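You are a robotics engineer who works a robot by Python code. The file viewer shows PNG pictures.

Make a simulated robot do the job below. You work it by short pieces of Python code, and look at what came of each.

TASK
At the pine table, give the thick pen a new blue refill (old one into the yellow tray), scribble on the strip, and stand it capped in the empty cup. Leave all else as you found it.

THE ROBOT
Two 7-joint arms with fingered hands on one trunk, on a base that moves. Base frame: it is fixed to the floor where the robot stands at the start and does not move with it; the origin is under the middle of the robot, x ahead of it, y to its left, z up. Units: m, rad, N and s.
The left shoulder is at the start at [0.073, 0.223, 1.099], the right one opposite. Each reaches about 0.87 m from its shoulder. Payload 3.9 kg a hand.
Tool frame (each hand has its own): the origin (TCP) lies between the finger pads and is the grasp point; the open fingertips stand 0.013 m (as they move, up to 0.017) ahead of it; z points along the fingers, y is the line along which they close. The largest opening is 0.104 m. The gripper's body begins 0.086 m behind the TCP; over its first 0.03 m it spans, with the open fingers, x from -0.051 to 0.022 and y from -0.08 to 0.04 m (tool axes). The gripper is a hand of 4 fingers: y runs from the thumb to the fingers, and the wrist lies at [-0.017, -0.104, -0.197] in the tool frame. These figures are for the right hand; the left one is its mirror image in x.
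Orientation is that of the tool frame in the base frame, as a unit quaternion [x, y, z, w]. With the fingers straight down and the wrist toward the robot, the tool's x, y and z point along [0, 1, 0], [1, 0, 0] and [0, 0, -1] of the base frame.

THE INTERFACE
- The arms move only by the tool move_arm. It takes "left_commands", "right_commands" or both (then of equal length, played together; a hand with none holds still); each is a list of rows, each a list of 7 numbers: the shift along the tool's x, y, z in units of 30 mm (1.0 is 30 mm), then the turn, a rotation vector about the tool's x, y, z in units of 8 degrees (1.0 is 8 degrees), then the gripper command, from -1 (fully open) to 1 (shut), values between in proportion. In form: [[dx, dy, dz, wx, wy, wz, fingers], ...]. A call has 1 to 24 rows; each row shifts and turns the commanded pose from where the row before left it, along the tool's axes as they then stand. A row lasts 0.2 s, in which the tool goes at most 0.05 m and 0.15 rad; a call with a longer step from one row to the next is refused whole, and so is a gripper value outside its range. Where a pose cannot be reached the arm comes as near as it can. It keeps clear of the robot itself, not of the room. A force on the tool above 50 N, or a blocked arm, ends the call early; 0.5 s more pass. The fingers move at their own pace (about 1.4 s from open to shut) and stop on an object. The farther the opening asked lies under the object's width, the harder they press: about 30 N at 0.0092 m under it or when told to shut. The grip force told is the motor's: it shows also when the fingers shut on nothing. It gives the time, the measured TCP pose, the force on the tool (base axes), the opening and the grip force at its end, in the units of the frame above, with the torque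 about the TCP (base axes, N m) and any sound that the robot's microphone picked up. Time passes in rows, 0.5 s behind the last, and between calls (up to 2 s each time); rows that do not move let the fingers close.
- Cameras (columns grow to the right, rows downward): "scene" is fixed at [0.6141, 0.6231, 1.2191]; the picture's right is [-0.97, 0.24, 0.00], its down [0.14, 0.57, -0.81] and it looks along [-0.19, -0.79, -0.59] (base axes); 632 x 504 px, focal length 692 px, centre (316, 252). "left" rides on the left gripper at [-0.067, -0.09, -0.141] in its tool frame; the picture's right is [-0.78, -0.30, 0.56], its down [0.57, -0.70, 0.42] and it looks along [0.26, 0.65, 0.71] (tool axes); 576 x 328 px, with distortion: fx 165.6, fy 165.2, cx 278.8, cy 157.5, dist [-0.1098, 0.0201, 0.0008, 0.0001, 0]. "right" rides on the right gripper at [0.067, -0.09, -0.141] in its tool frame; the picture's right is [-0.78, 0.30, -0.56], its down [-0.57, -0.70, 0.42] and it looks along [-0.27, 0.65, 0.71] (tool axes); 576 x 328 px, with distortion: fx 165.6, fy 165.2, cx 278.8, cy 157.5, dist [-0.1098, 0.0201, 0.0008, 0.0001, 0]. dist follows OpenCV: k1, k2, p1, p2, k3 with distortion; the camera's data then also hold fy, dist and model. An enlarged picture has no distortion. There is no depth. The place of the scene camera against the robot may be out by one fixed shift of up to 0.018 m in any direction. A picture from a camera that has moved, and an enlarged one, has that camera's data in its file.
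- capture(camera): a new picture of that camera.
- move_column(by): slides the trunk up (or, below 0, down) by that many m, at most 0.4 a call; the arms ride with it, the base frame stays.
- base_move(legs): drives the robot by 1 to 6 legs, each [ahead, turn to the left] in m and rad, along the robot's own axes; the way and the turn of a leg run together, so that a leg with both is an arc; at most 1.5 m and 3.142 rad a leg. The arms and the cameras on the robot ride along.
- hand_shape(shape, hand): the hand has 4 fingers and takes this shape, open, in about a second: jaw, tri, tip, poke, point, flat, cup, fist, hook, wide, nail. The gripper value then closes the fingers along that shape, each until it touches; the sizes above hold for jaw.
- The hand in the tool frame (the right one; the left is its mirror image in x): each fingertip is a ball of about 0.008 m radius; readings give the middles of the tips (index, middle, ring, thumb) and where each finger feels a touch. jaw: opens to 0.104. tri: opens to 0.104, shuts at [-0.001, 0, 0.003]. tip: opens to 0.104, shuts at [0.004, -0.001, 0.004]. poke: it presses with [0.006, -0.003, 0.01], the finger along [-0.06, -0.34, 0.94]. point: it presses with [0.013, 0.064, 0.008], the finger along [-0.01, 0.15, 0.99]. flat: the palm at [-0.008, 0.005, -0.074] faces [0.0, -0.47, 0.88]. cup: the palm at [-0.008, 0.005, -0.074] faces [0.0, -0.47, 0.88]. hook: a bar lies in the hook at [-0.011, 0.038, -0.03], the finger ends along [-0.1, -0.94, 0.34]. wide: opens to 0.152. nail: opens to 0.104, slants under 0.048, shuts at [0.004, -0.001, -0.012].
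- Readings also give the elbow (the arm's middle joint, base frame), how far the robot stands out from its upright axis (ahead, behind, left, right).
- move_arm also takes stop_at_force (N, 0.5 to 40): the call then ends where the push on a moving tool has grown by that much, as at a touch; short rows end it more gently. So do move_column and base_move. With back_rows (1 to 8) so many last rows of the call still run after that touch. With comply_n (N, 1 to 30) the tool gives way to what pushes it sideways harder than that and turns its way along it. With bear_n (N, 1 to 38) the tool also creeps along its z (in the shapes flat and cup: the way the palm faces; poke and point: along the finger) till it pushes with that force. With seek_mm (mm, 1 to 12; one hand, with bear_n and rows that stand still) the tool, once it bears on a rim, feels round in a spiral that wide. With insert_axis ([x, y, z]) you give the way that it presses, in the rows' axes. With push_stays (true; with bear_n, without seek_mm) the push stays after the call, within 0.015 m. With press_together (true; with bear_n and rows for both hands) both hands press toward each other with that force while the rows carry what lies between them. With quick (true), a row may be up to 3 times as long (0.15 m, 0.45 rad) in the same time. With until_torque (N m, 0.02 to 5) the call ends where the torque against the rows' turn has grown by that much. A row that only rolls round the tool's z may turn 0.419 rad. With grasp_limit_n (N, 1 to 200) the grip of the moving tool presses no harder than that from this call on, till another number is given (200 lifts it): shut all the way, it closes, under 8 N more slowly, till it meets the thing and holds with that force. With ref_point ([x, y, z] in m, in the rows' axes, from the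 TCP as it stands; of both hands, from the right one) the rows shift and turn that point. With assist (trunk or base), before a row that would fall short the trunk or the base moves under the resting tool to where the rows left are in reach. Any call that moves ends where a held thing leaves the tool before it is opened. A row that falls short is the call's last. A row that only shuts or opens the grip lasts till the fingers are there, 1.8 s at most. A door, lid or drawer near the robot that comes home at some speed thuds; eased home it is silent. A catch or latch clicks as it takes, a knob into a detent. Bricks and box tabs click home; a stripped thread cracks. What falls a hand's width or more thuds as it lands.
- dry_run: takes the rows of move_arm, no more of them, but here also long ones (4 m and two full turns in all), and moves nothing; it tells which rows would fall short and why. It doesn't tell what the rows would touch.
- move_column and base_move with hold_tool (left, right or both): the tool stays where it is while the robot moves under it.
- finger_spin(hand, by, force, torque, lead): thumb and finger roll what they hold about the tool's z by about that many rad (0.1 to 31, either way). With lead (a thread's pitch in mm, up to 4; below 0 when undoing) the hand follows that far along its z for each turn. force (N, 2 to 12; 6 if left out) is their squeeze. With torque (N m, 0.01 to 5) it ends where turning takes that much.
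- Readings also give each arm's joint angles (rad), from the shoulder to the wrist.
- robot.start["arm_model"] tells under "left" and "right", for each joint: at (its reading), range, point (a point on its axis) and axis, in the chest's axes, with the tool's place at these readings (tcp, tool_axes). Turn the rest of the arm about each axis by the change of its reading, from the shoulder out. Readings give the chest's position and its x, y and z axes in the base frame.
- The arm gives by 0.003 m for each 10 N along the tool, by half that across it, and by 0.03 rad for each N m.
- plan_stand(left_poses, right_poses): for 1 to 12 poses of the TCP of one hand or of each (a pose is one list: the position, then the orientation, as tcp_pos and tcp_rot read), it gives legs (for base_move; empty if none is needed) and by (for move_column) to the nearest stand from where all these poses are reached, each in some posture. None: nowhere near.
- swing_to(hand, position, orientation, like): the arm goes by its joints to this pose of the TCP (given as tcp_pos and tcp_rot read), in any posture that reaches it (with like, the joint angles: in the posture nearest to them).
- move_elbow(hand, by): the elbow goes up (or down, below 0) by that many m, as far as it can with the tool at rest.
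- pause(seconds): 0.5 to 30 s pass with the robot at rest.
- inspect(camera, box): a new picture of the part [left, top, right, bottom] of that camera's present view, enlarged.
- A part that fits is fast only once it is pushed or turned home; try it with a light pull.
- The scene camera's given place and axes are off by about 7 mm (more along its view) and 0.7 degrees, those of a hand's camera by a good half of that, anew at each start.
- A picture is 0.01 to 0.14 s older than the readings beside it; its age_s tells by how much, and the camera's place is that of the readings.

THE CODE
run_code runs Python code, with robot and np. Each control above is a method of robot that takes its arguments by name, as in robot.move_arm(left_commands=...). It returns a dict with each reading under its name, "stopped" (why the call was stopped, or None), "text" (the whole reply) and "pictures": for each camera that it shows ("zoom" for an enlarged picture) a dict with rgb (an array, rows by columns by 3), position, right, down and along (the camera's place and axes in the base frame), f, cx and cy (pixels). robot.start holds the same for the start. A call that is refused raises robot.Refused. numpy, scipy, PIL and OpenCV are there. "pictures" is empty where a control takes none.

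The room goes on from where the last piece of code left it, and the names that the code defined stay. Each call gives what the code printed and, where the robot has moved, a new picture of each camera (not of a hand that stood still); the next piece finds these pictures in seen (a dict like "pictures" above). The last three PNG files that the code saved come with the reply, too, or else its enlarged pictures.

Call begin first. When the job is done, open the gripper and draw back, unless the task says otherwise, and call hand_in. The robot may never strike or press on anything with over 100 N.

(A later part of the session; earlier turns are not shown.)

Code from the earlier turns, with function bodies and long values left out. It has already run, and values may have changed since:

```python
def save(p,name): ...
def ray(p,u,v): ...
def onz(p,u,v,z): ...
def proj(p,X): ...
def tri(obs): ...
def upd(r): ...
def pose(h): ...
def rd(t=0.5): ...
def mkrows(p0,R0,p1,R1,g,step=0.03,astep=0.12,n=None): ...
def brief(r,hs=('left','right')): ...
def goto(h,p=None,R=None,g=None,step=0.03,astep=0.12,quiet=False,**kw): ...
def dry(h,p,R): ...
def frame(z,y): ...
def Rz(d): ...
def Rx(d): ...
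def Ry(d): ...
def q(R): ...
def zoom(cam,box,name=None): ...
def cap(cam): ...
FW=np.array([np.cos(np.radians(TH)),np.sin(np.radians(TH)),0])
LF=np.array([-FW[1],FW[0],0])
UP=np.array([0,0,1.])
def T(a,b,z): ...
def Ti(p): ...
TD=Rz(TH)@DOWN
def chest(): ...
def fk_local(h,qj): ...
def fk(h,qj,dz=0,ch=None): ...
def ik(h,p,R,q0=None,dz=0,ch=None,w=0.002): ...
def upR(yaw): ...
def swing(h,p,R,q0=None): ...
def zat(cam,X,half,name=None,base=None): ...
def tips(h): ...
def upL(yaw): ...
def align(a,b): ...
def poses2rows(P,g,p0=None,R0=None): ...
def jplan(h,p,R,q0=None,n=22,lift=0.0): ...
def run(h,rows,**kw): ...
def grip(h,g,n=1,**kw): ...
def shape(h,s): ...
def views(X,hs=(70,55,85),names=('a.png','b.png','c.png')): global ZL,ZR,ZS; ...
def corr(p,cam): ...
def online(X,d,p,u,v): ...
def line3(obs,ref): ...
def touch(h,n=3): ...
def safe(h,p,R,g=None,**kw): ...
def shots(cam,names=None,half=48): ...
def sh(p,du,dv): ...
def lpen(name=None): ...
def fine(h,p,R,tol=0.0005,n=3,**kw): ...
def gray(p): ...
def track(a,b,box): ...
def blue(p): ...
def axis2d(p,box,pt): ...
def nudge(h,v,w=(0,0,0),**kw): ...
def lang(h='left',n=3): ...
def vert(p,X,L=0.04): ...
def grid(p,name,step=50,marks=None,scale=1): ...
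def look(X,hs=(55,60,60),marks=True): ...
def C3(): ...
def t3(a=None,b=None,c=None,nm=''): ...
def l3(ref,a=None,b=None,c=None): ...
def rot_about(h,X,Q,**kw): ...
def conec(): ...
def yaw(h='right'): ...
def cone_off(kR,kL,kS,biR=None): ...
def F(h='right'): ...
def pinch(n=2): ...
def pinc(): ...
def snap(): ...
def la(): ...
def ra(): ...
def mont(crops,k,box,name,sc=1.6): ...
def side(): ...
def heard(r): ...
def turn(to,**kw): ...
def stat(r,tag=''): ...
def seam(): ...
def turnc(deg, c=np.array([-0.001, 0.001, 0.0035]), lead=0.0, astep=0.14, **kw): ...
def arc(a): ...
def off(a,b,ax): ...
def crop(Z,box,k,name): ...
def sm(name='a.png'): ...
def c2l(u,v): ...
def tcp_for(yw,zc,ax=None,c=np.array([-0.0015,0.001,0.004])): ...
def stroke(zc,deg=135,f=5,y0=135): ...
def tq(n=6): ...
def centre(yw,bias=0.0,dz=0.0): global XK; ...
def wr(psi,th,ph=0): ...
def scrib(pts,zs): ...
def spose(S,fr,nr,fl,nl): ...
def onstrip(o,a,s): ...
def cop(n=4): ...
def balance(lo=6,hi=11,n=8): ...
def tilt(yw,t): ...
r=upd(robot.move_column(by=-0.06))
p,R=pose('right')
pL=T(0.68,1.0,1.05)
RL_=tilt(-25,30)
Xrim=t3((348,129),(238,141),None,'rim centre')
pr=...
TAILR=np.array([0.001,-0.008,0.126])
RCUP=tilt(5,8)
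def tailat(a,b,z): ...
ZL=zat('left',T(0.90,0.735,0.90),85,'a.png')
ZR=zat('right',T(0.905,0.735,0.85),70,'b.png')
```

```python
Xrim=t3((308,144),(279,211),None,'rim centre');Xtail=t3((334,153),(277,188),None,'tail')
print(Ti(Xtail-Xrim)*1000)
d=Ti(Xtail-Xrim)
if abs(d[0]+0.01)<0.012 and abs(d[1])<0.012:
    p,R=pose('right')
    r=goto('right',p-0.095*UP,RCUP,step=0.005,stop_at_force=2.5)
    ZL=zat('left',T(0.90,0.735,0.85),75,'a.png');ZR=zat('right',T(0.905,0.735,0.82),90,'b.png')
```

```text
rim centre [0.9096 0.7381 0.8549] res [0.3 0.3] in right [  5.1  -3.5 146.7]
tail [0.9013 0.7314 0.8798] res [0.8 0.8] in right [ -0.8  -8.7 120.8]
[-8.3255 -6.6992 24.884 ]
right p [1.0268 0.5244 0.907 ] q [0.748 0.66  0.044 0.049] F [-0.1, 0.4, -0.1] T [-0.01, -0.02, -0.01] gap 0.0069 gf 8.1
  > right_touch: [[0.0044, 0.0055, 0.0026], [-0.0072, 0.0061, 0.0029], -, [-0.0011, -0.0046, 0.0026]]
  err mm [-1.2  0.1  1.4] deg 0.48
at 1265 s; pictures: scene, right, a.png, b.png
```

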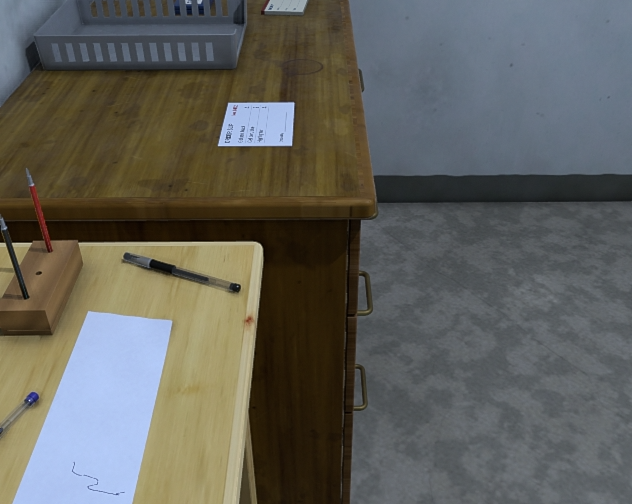

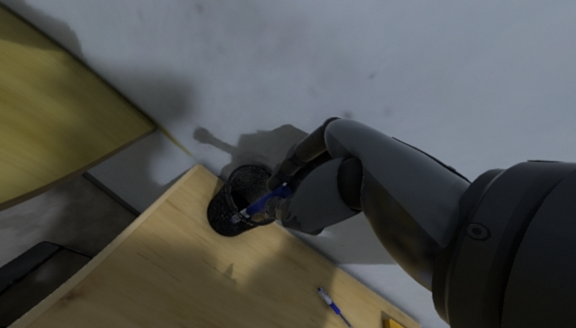

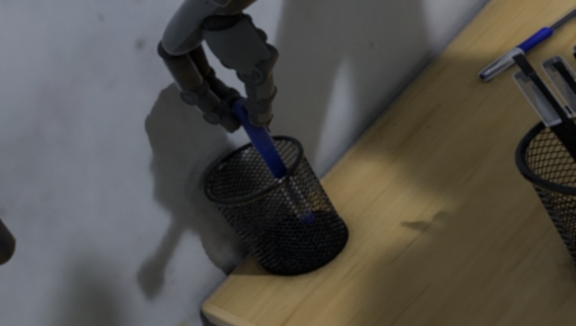

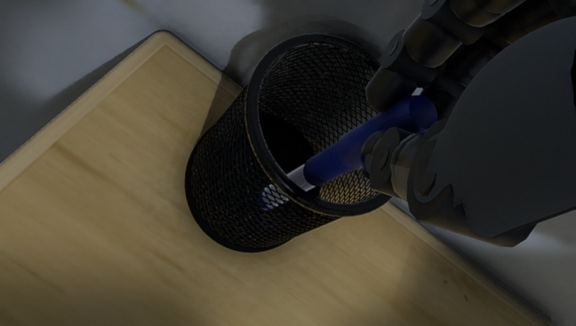

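```python
p,R=pose('right')
p=p+0.006*FW+0.005*LF
goto('right',p-0.012*UP,RCUP,step=0.004,quiet=True,stop_at_force=2.5)
r=goto('right',p-0.040*UP,RCUP,step=0.0015,stop_at_force=1.5)
r=rd();print(r['right_mean force'],r['right_torque'],Ti(pose('right')[0]),r.get('right_touch'))
ZL=zat('left',T(0.90,0.735,0.83),60,'a.png');ZR=zat('right',T(0.905,0.735,0.82),90,'b.png')
```

```text
right p [1.0338 0.5287 0.877 ] q [0.748 0.66  0.047 0.051] F [-0.7, 0.8, 0.6] T [0.03, 0.01, -0.01] gap 0.0066 gf 7.8
STOPPED stopped in row 14 (right hand): the force on the tool changed by as much as was asked; the commanded pose now lies on the row's line, as far along as the tool got
  > right_touch: [[0.0037, 0.0064, 0.0029], [-0.0067, 0.0058, 0.0038], -, [0.0006, -0.005, 0.0025]]
  err mm [ 0.0726  0.693  10.    ] deg 0.24
[0.11, 0.15, 0.71] [-0.02, 0.0, -0.03] [0.8974 0.7351 0.8773] [[0.0045, 0.0062, 0.003], [-0.0069, 0.006, 0.0029], None, [0.0007, -0.0053, 0.0024]]
at 1270 s; pictures: scene, right, a.png, b.png
```

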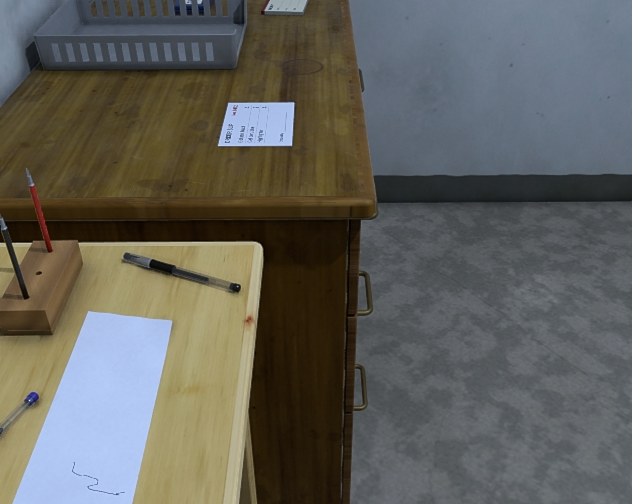

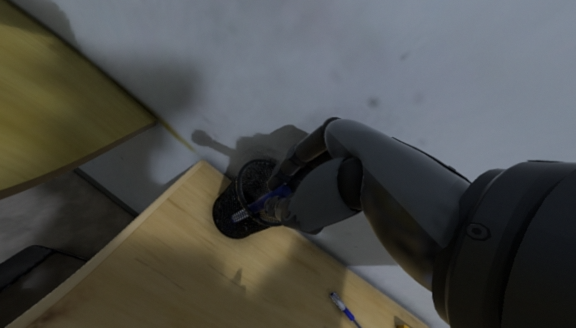

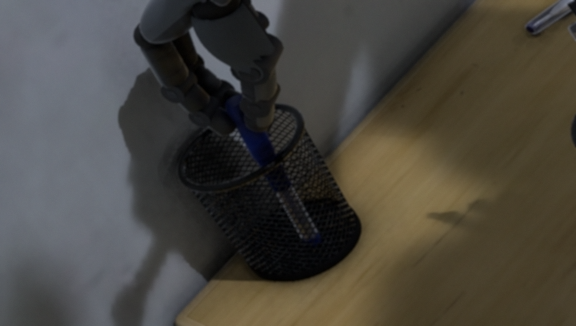

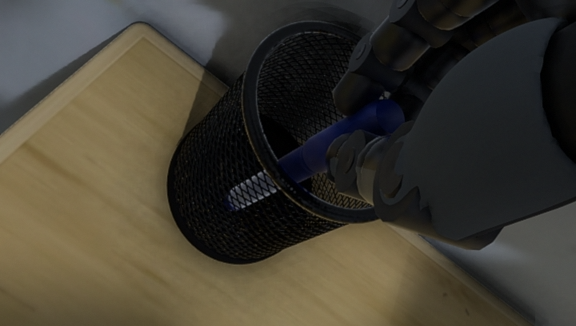

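```python
r=grip('right',0.75,2);print(heard(r))
r=grip('right',0.55,3);print(heard(r),r['right_finger_gap'],r['right_mean force'])
p,R=pose('right')
r=goto('right',p+0.045*UP-0.004*FW,R,step=0.004,stop_at_force=3);print(heard(r))
r=upd(robot.pause(seconds=1.5));print(heard(r))
ZL=zat('left',T(0.90,0.735,0.83),60,'a.png');ZR=zat('right',T(0.905,0.735,0.82),90,'b.png')
```

```text
[]
[] 0.0234 [0.0, 0.25, 0.09]
right p [1.0297 0.5289 0.9223] q [0.749 0.659 0.047 0.052] F [0.1, 0.6, -0.1] T [0.01, 0.02, 0.01] gap 0.0234 gf 0.1
  err mm [0.1082 1.0479 0.2   ] deg 0.2
[]
[]
at 1277 s; pictures: scene, right, a.png, b.png
```

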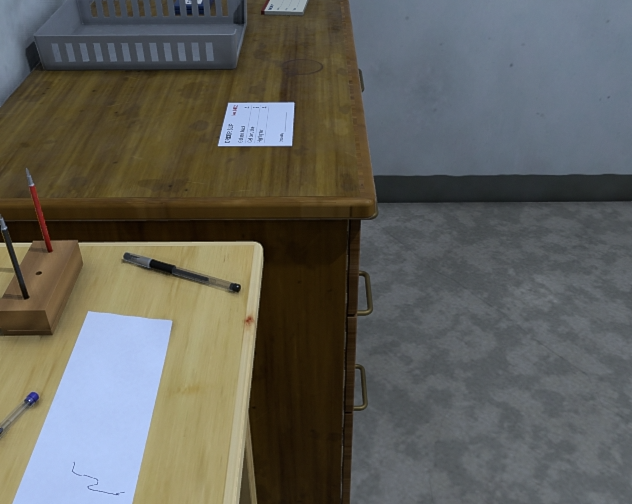

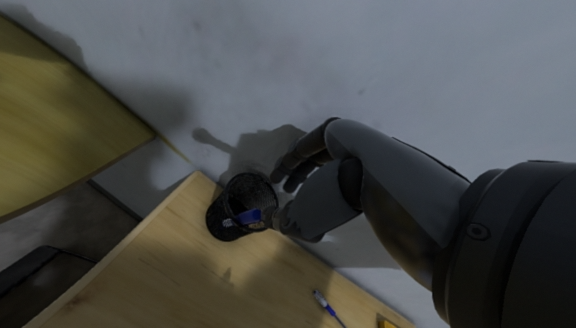

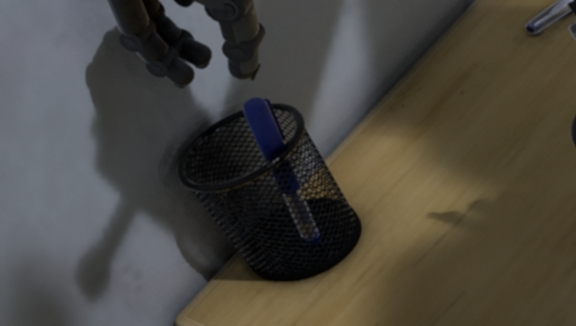

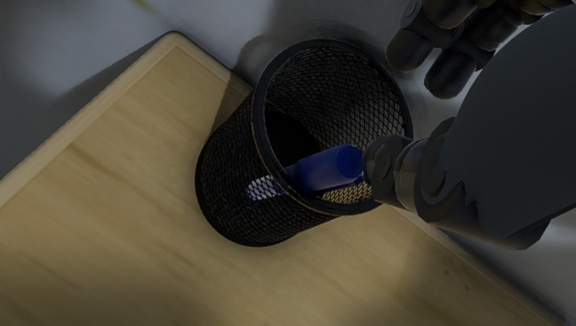

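```python
p,R=pose('right')
safe('right',p+0.09*UP-0.05*FW,R,step=0.015,quiet=True)
safe('right',T(0.72,0.42,1.03),tilt(0,15),step=0.02,quiet=True)
grip('right',-1,5,grasp_limit_n=200);grip('left',-1,3)
safe('right',T(0.70,0.20,1.02),tilt(-20,20),step=0.02,quiet=True)
r=upd(robot.pause(seconds=2));print(heard(r))
ZR=zat('right',T(0.82,0.19,0.76),75,'a.png');ZR2=zat('right',T(0.64,0.41,0.745),60,'b.png');ZL=zat('left',T(0.85,0.72,0.83),80,'c.png')
```

```text
[]
at 1301 s; pictures: scene, right, left, a.png, b.png, c.png
```

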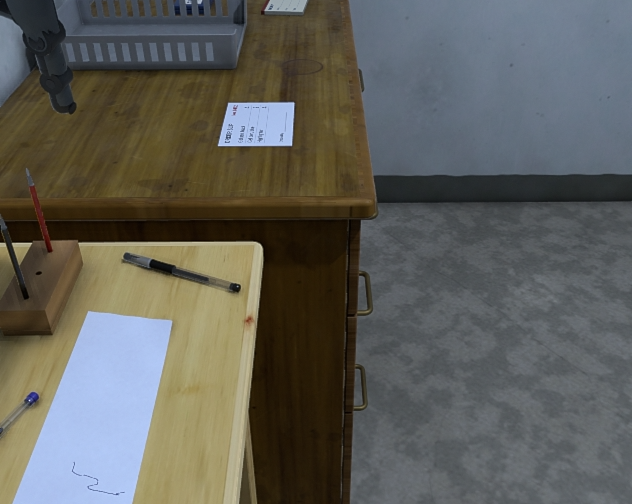

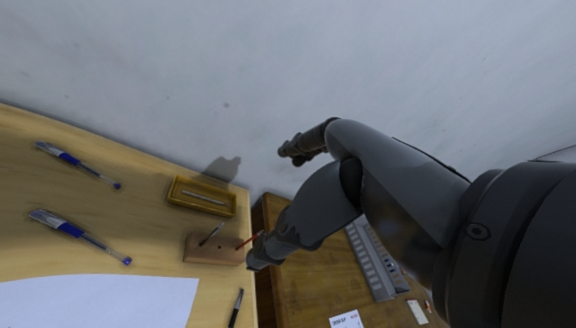

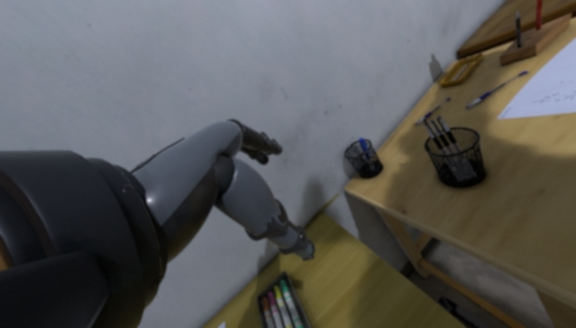

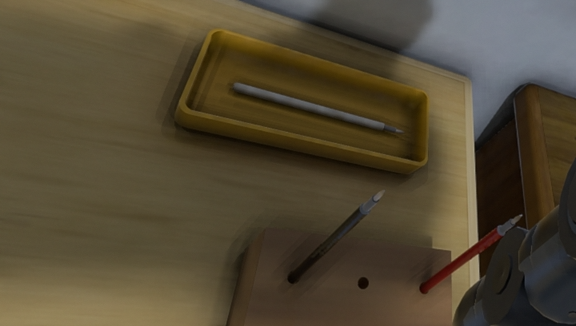

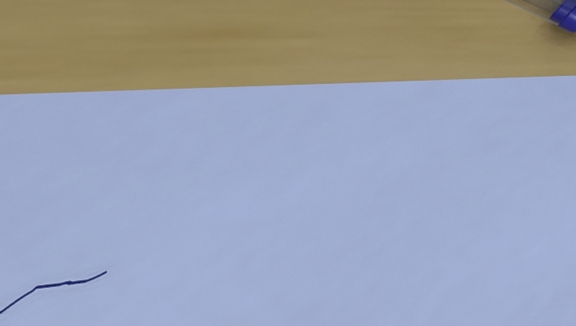

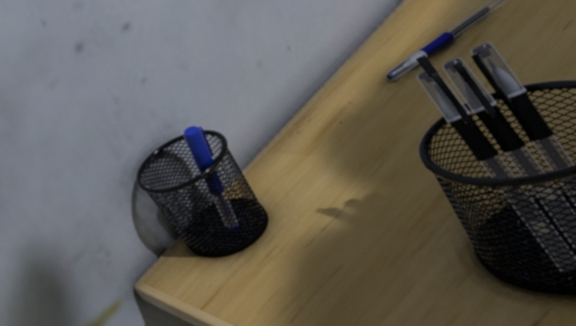

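```python
safe('right',T(0.68,0.38,1.08),tilt(5,25),step=0.02,quiet=True)
r=upd(robot.pause(seconds=2));print(heard(r),r['right_finger_gap'],r['left_finger_gap'],r['right_mean force'],r['left_mean force'])
ZR=zat('right',T(0.64,0.42,0.745),55,'a.png');ZL=zat('left',T(0.90,0.735,0.83),50,'b.png')
```

```text
NOT REACHED: right hand would fall short: row 3, 4, 6 (row 3: joint 2, 7 at its end (1 is at the shoulder); short by 0.026 m and 0.07 rad; another posture of the arm reaches the last pose; with assist the robot looks for a place from which the rows are in reach)
Traceback (most recent call last):
  File "code226", line 1, in <module>
    safe('right',T(0.68,0.38,1.08),tilt(5,25),step=0.02,quiet=True)
    ~~~~^^^^^^^^^^^^^^^^^^^^^^^^^^^^^^^^^^^^^^^^^^^^^^^^^^^^^^^^^^^
  File "code40", line 8, in safe
    print('NOT REACHED:',t.split('\n')[0]);raise RuntimeError('dry run')
                                           ^^^^^^^^^^^^^^^^^^^^^^^^^^^^^
RuntimeError: dry run
at 1303 s; pictures: scene
```

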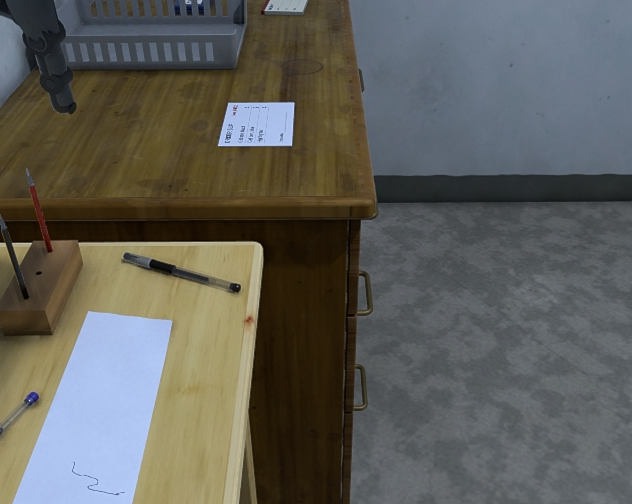

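```python
r=upd(robot.move_column(by=0.08));print(r['stopped'])
r=upd(robot.pause(seconds=2));print(heard(r),r['right_finger_gap'],r['left_finger_gap'],r['right_mean force'],r['left_mean force'],Ti(pose('right')[0]),Ti(pose('left')[0]))
ZR=zat('right',T(0.64,0.42,0.745),75,'a.png');ZL=zat('left',T(0.90,0.735,0.83),50,'b.png')
```

```text
None
[] 0.1028 0.0972 [0.09, 0.11, 0.04] [0.13, 0.01, 0.13] [0.7008 0.2008 1.1003] [0.6811 0.9974 1.1275]
at 1312 s; pictures: scene, right, left, a.png, b.png
```

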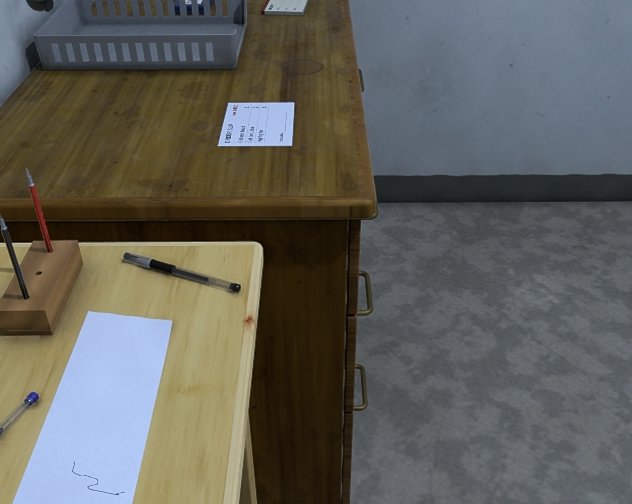

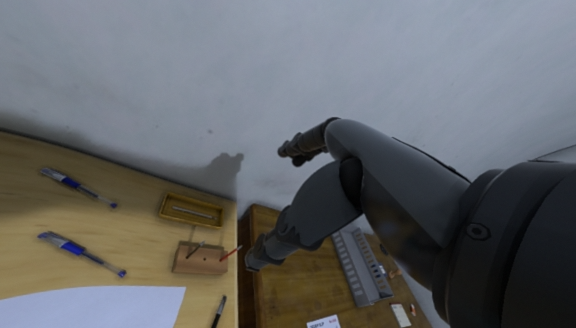

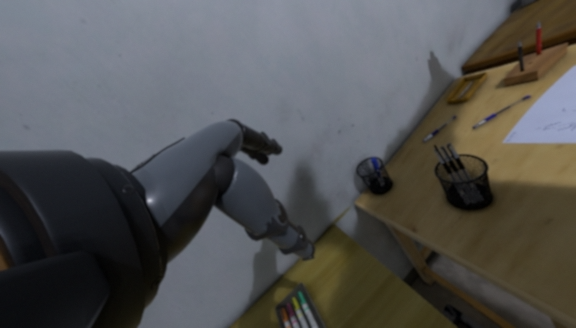

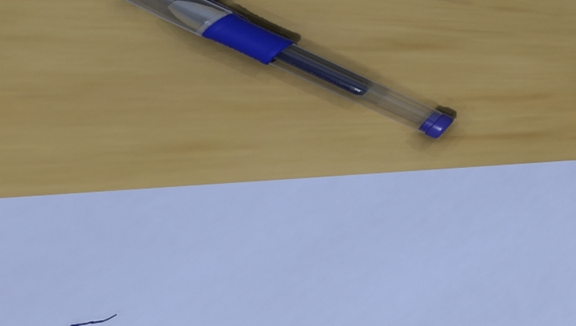

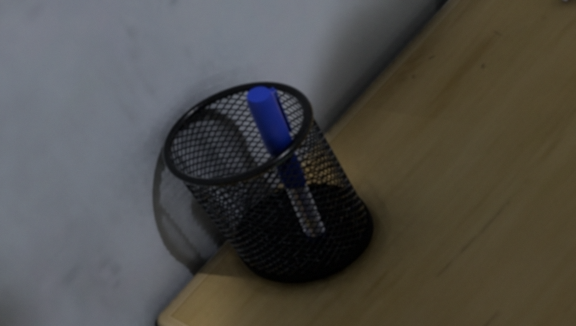

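Request:
hand_in()

```text
Handed in.
```

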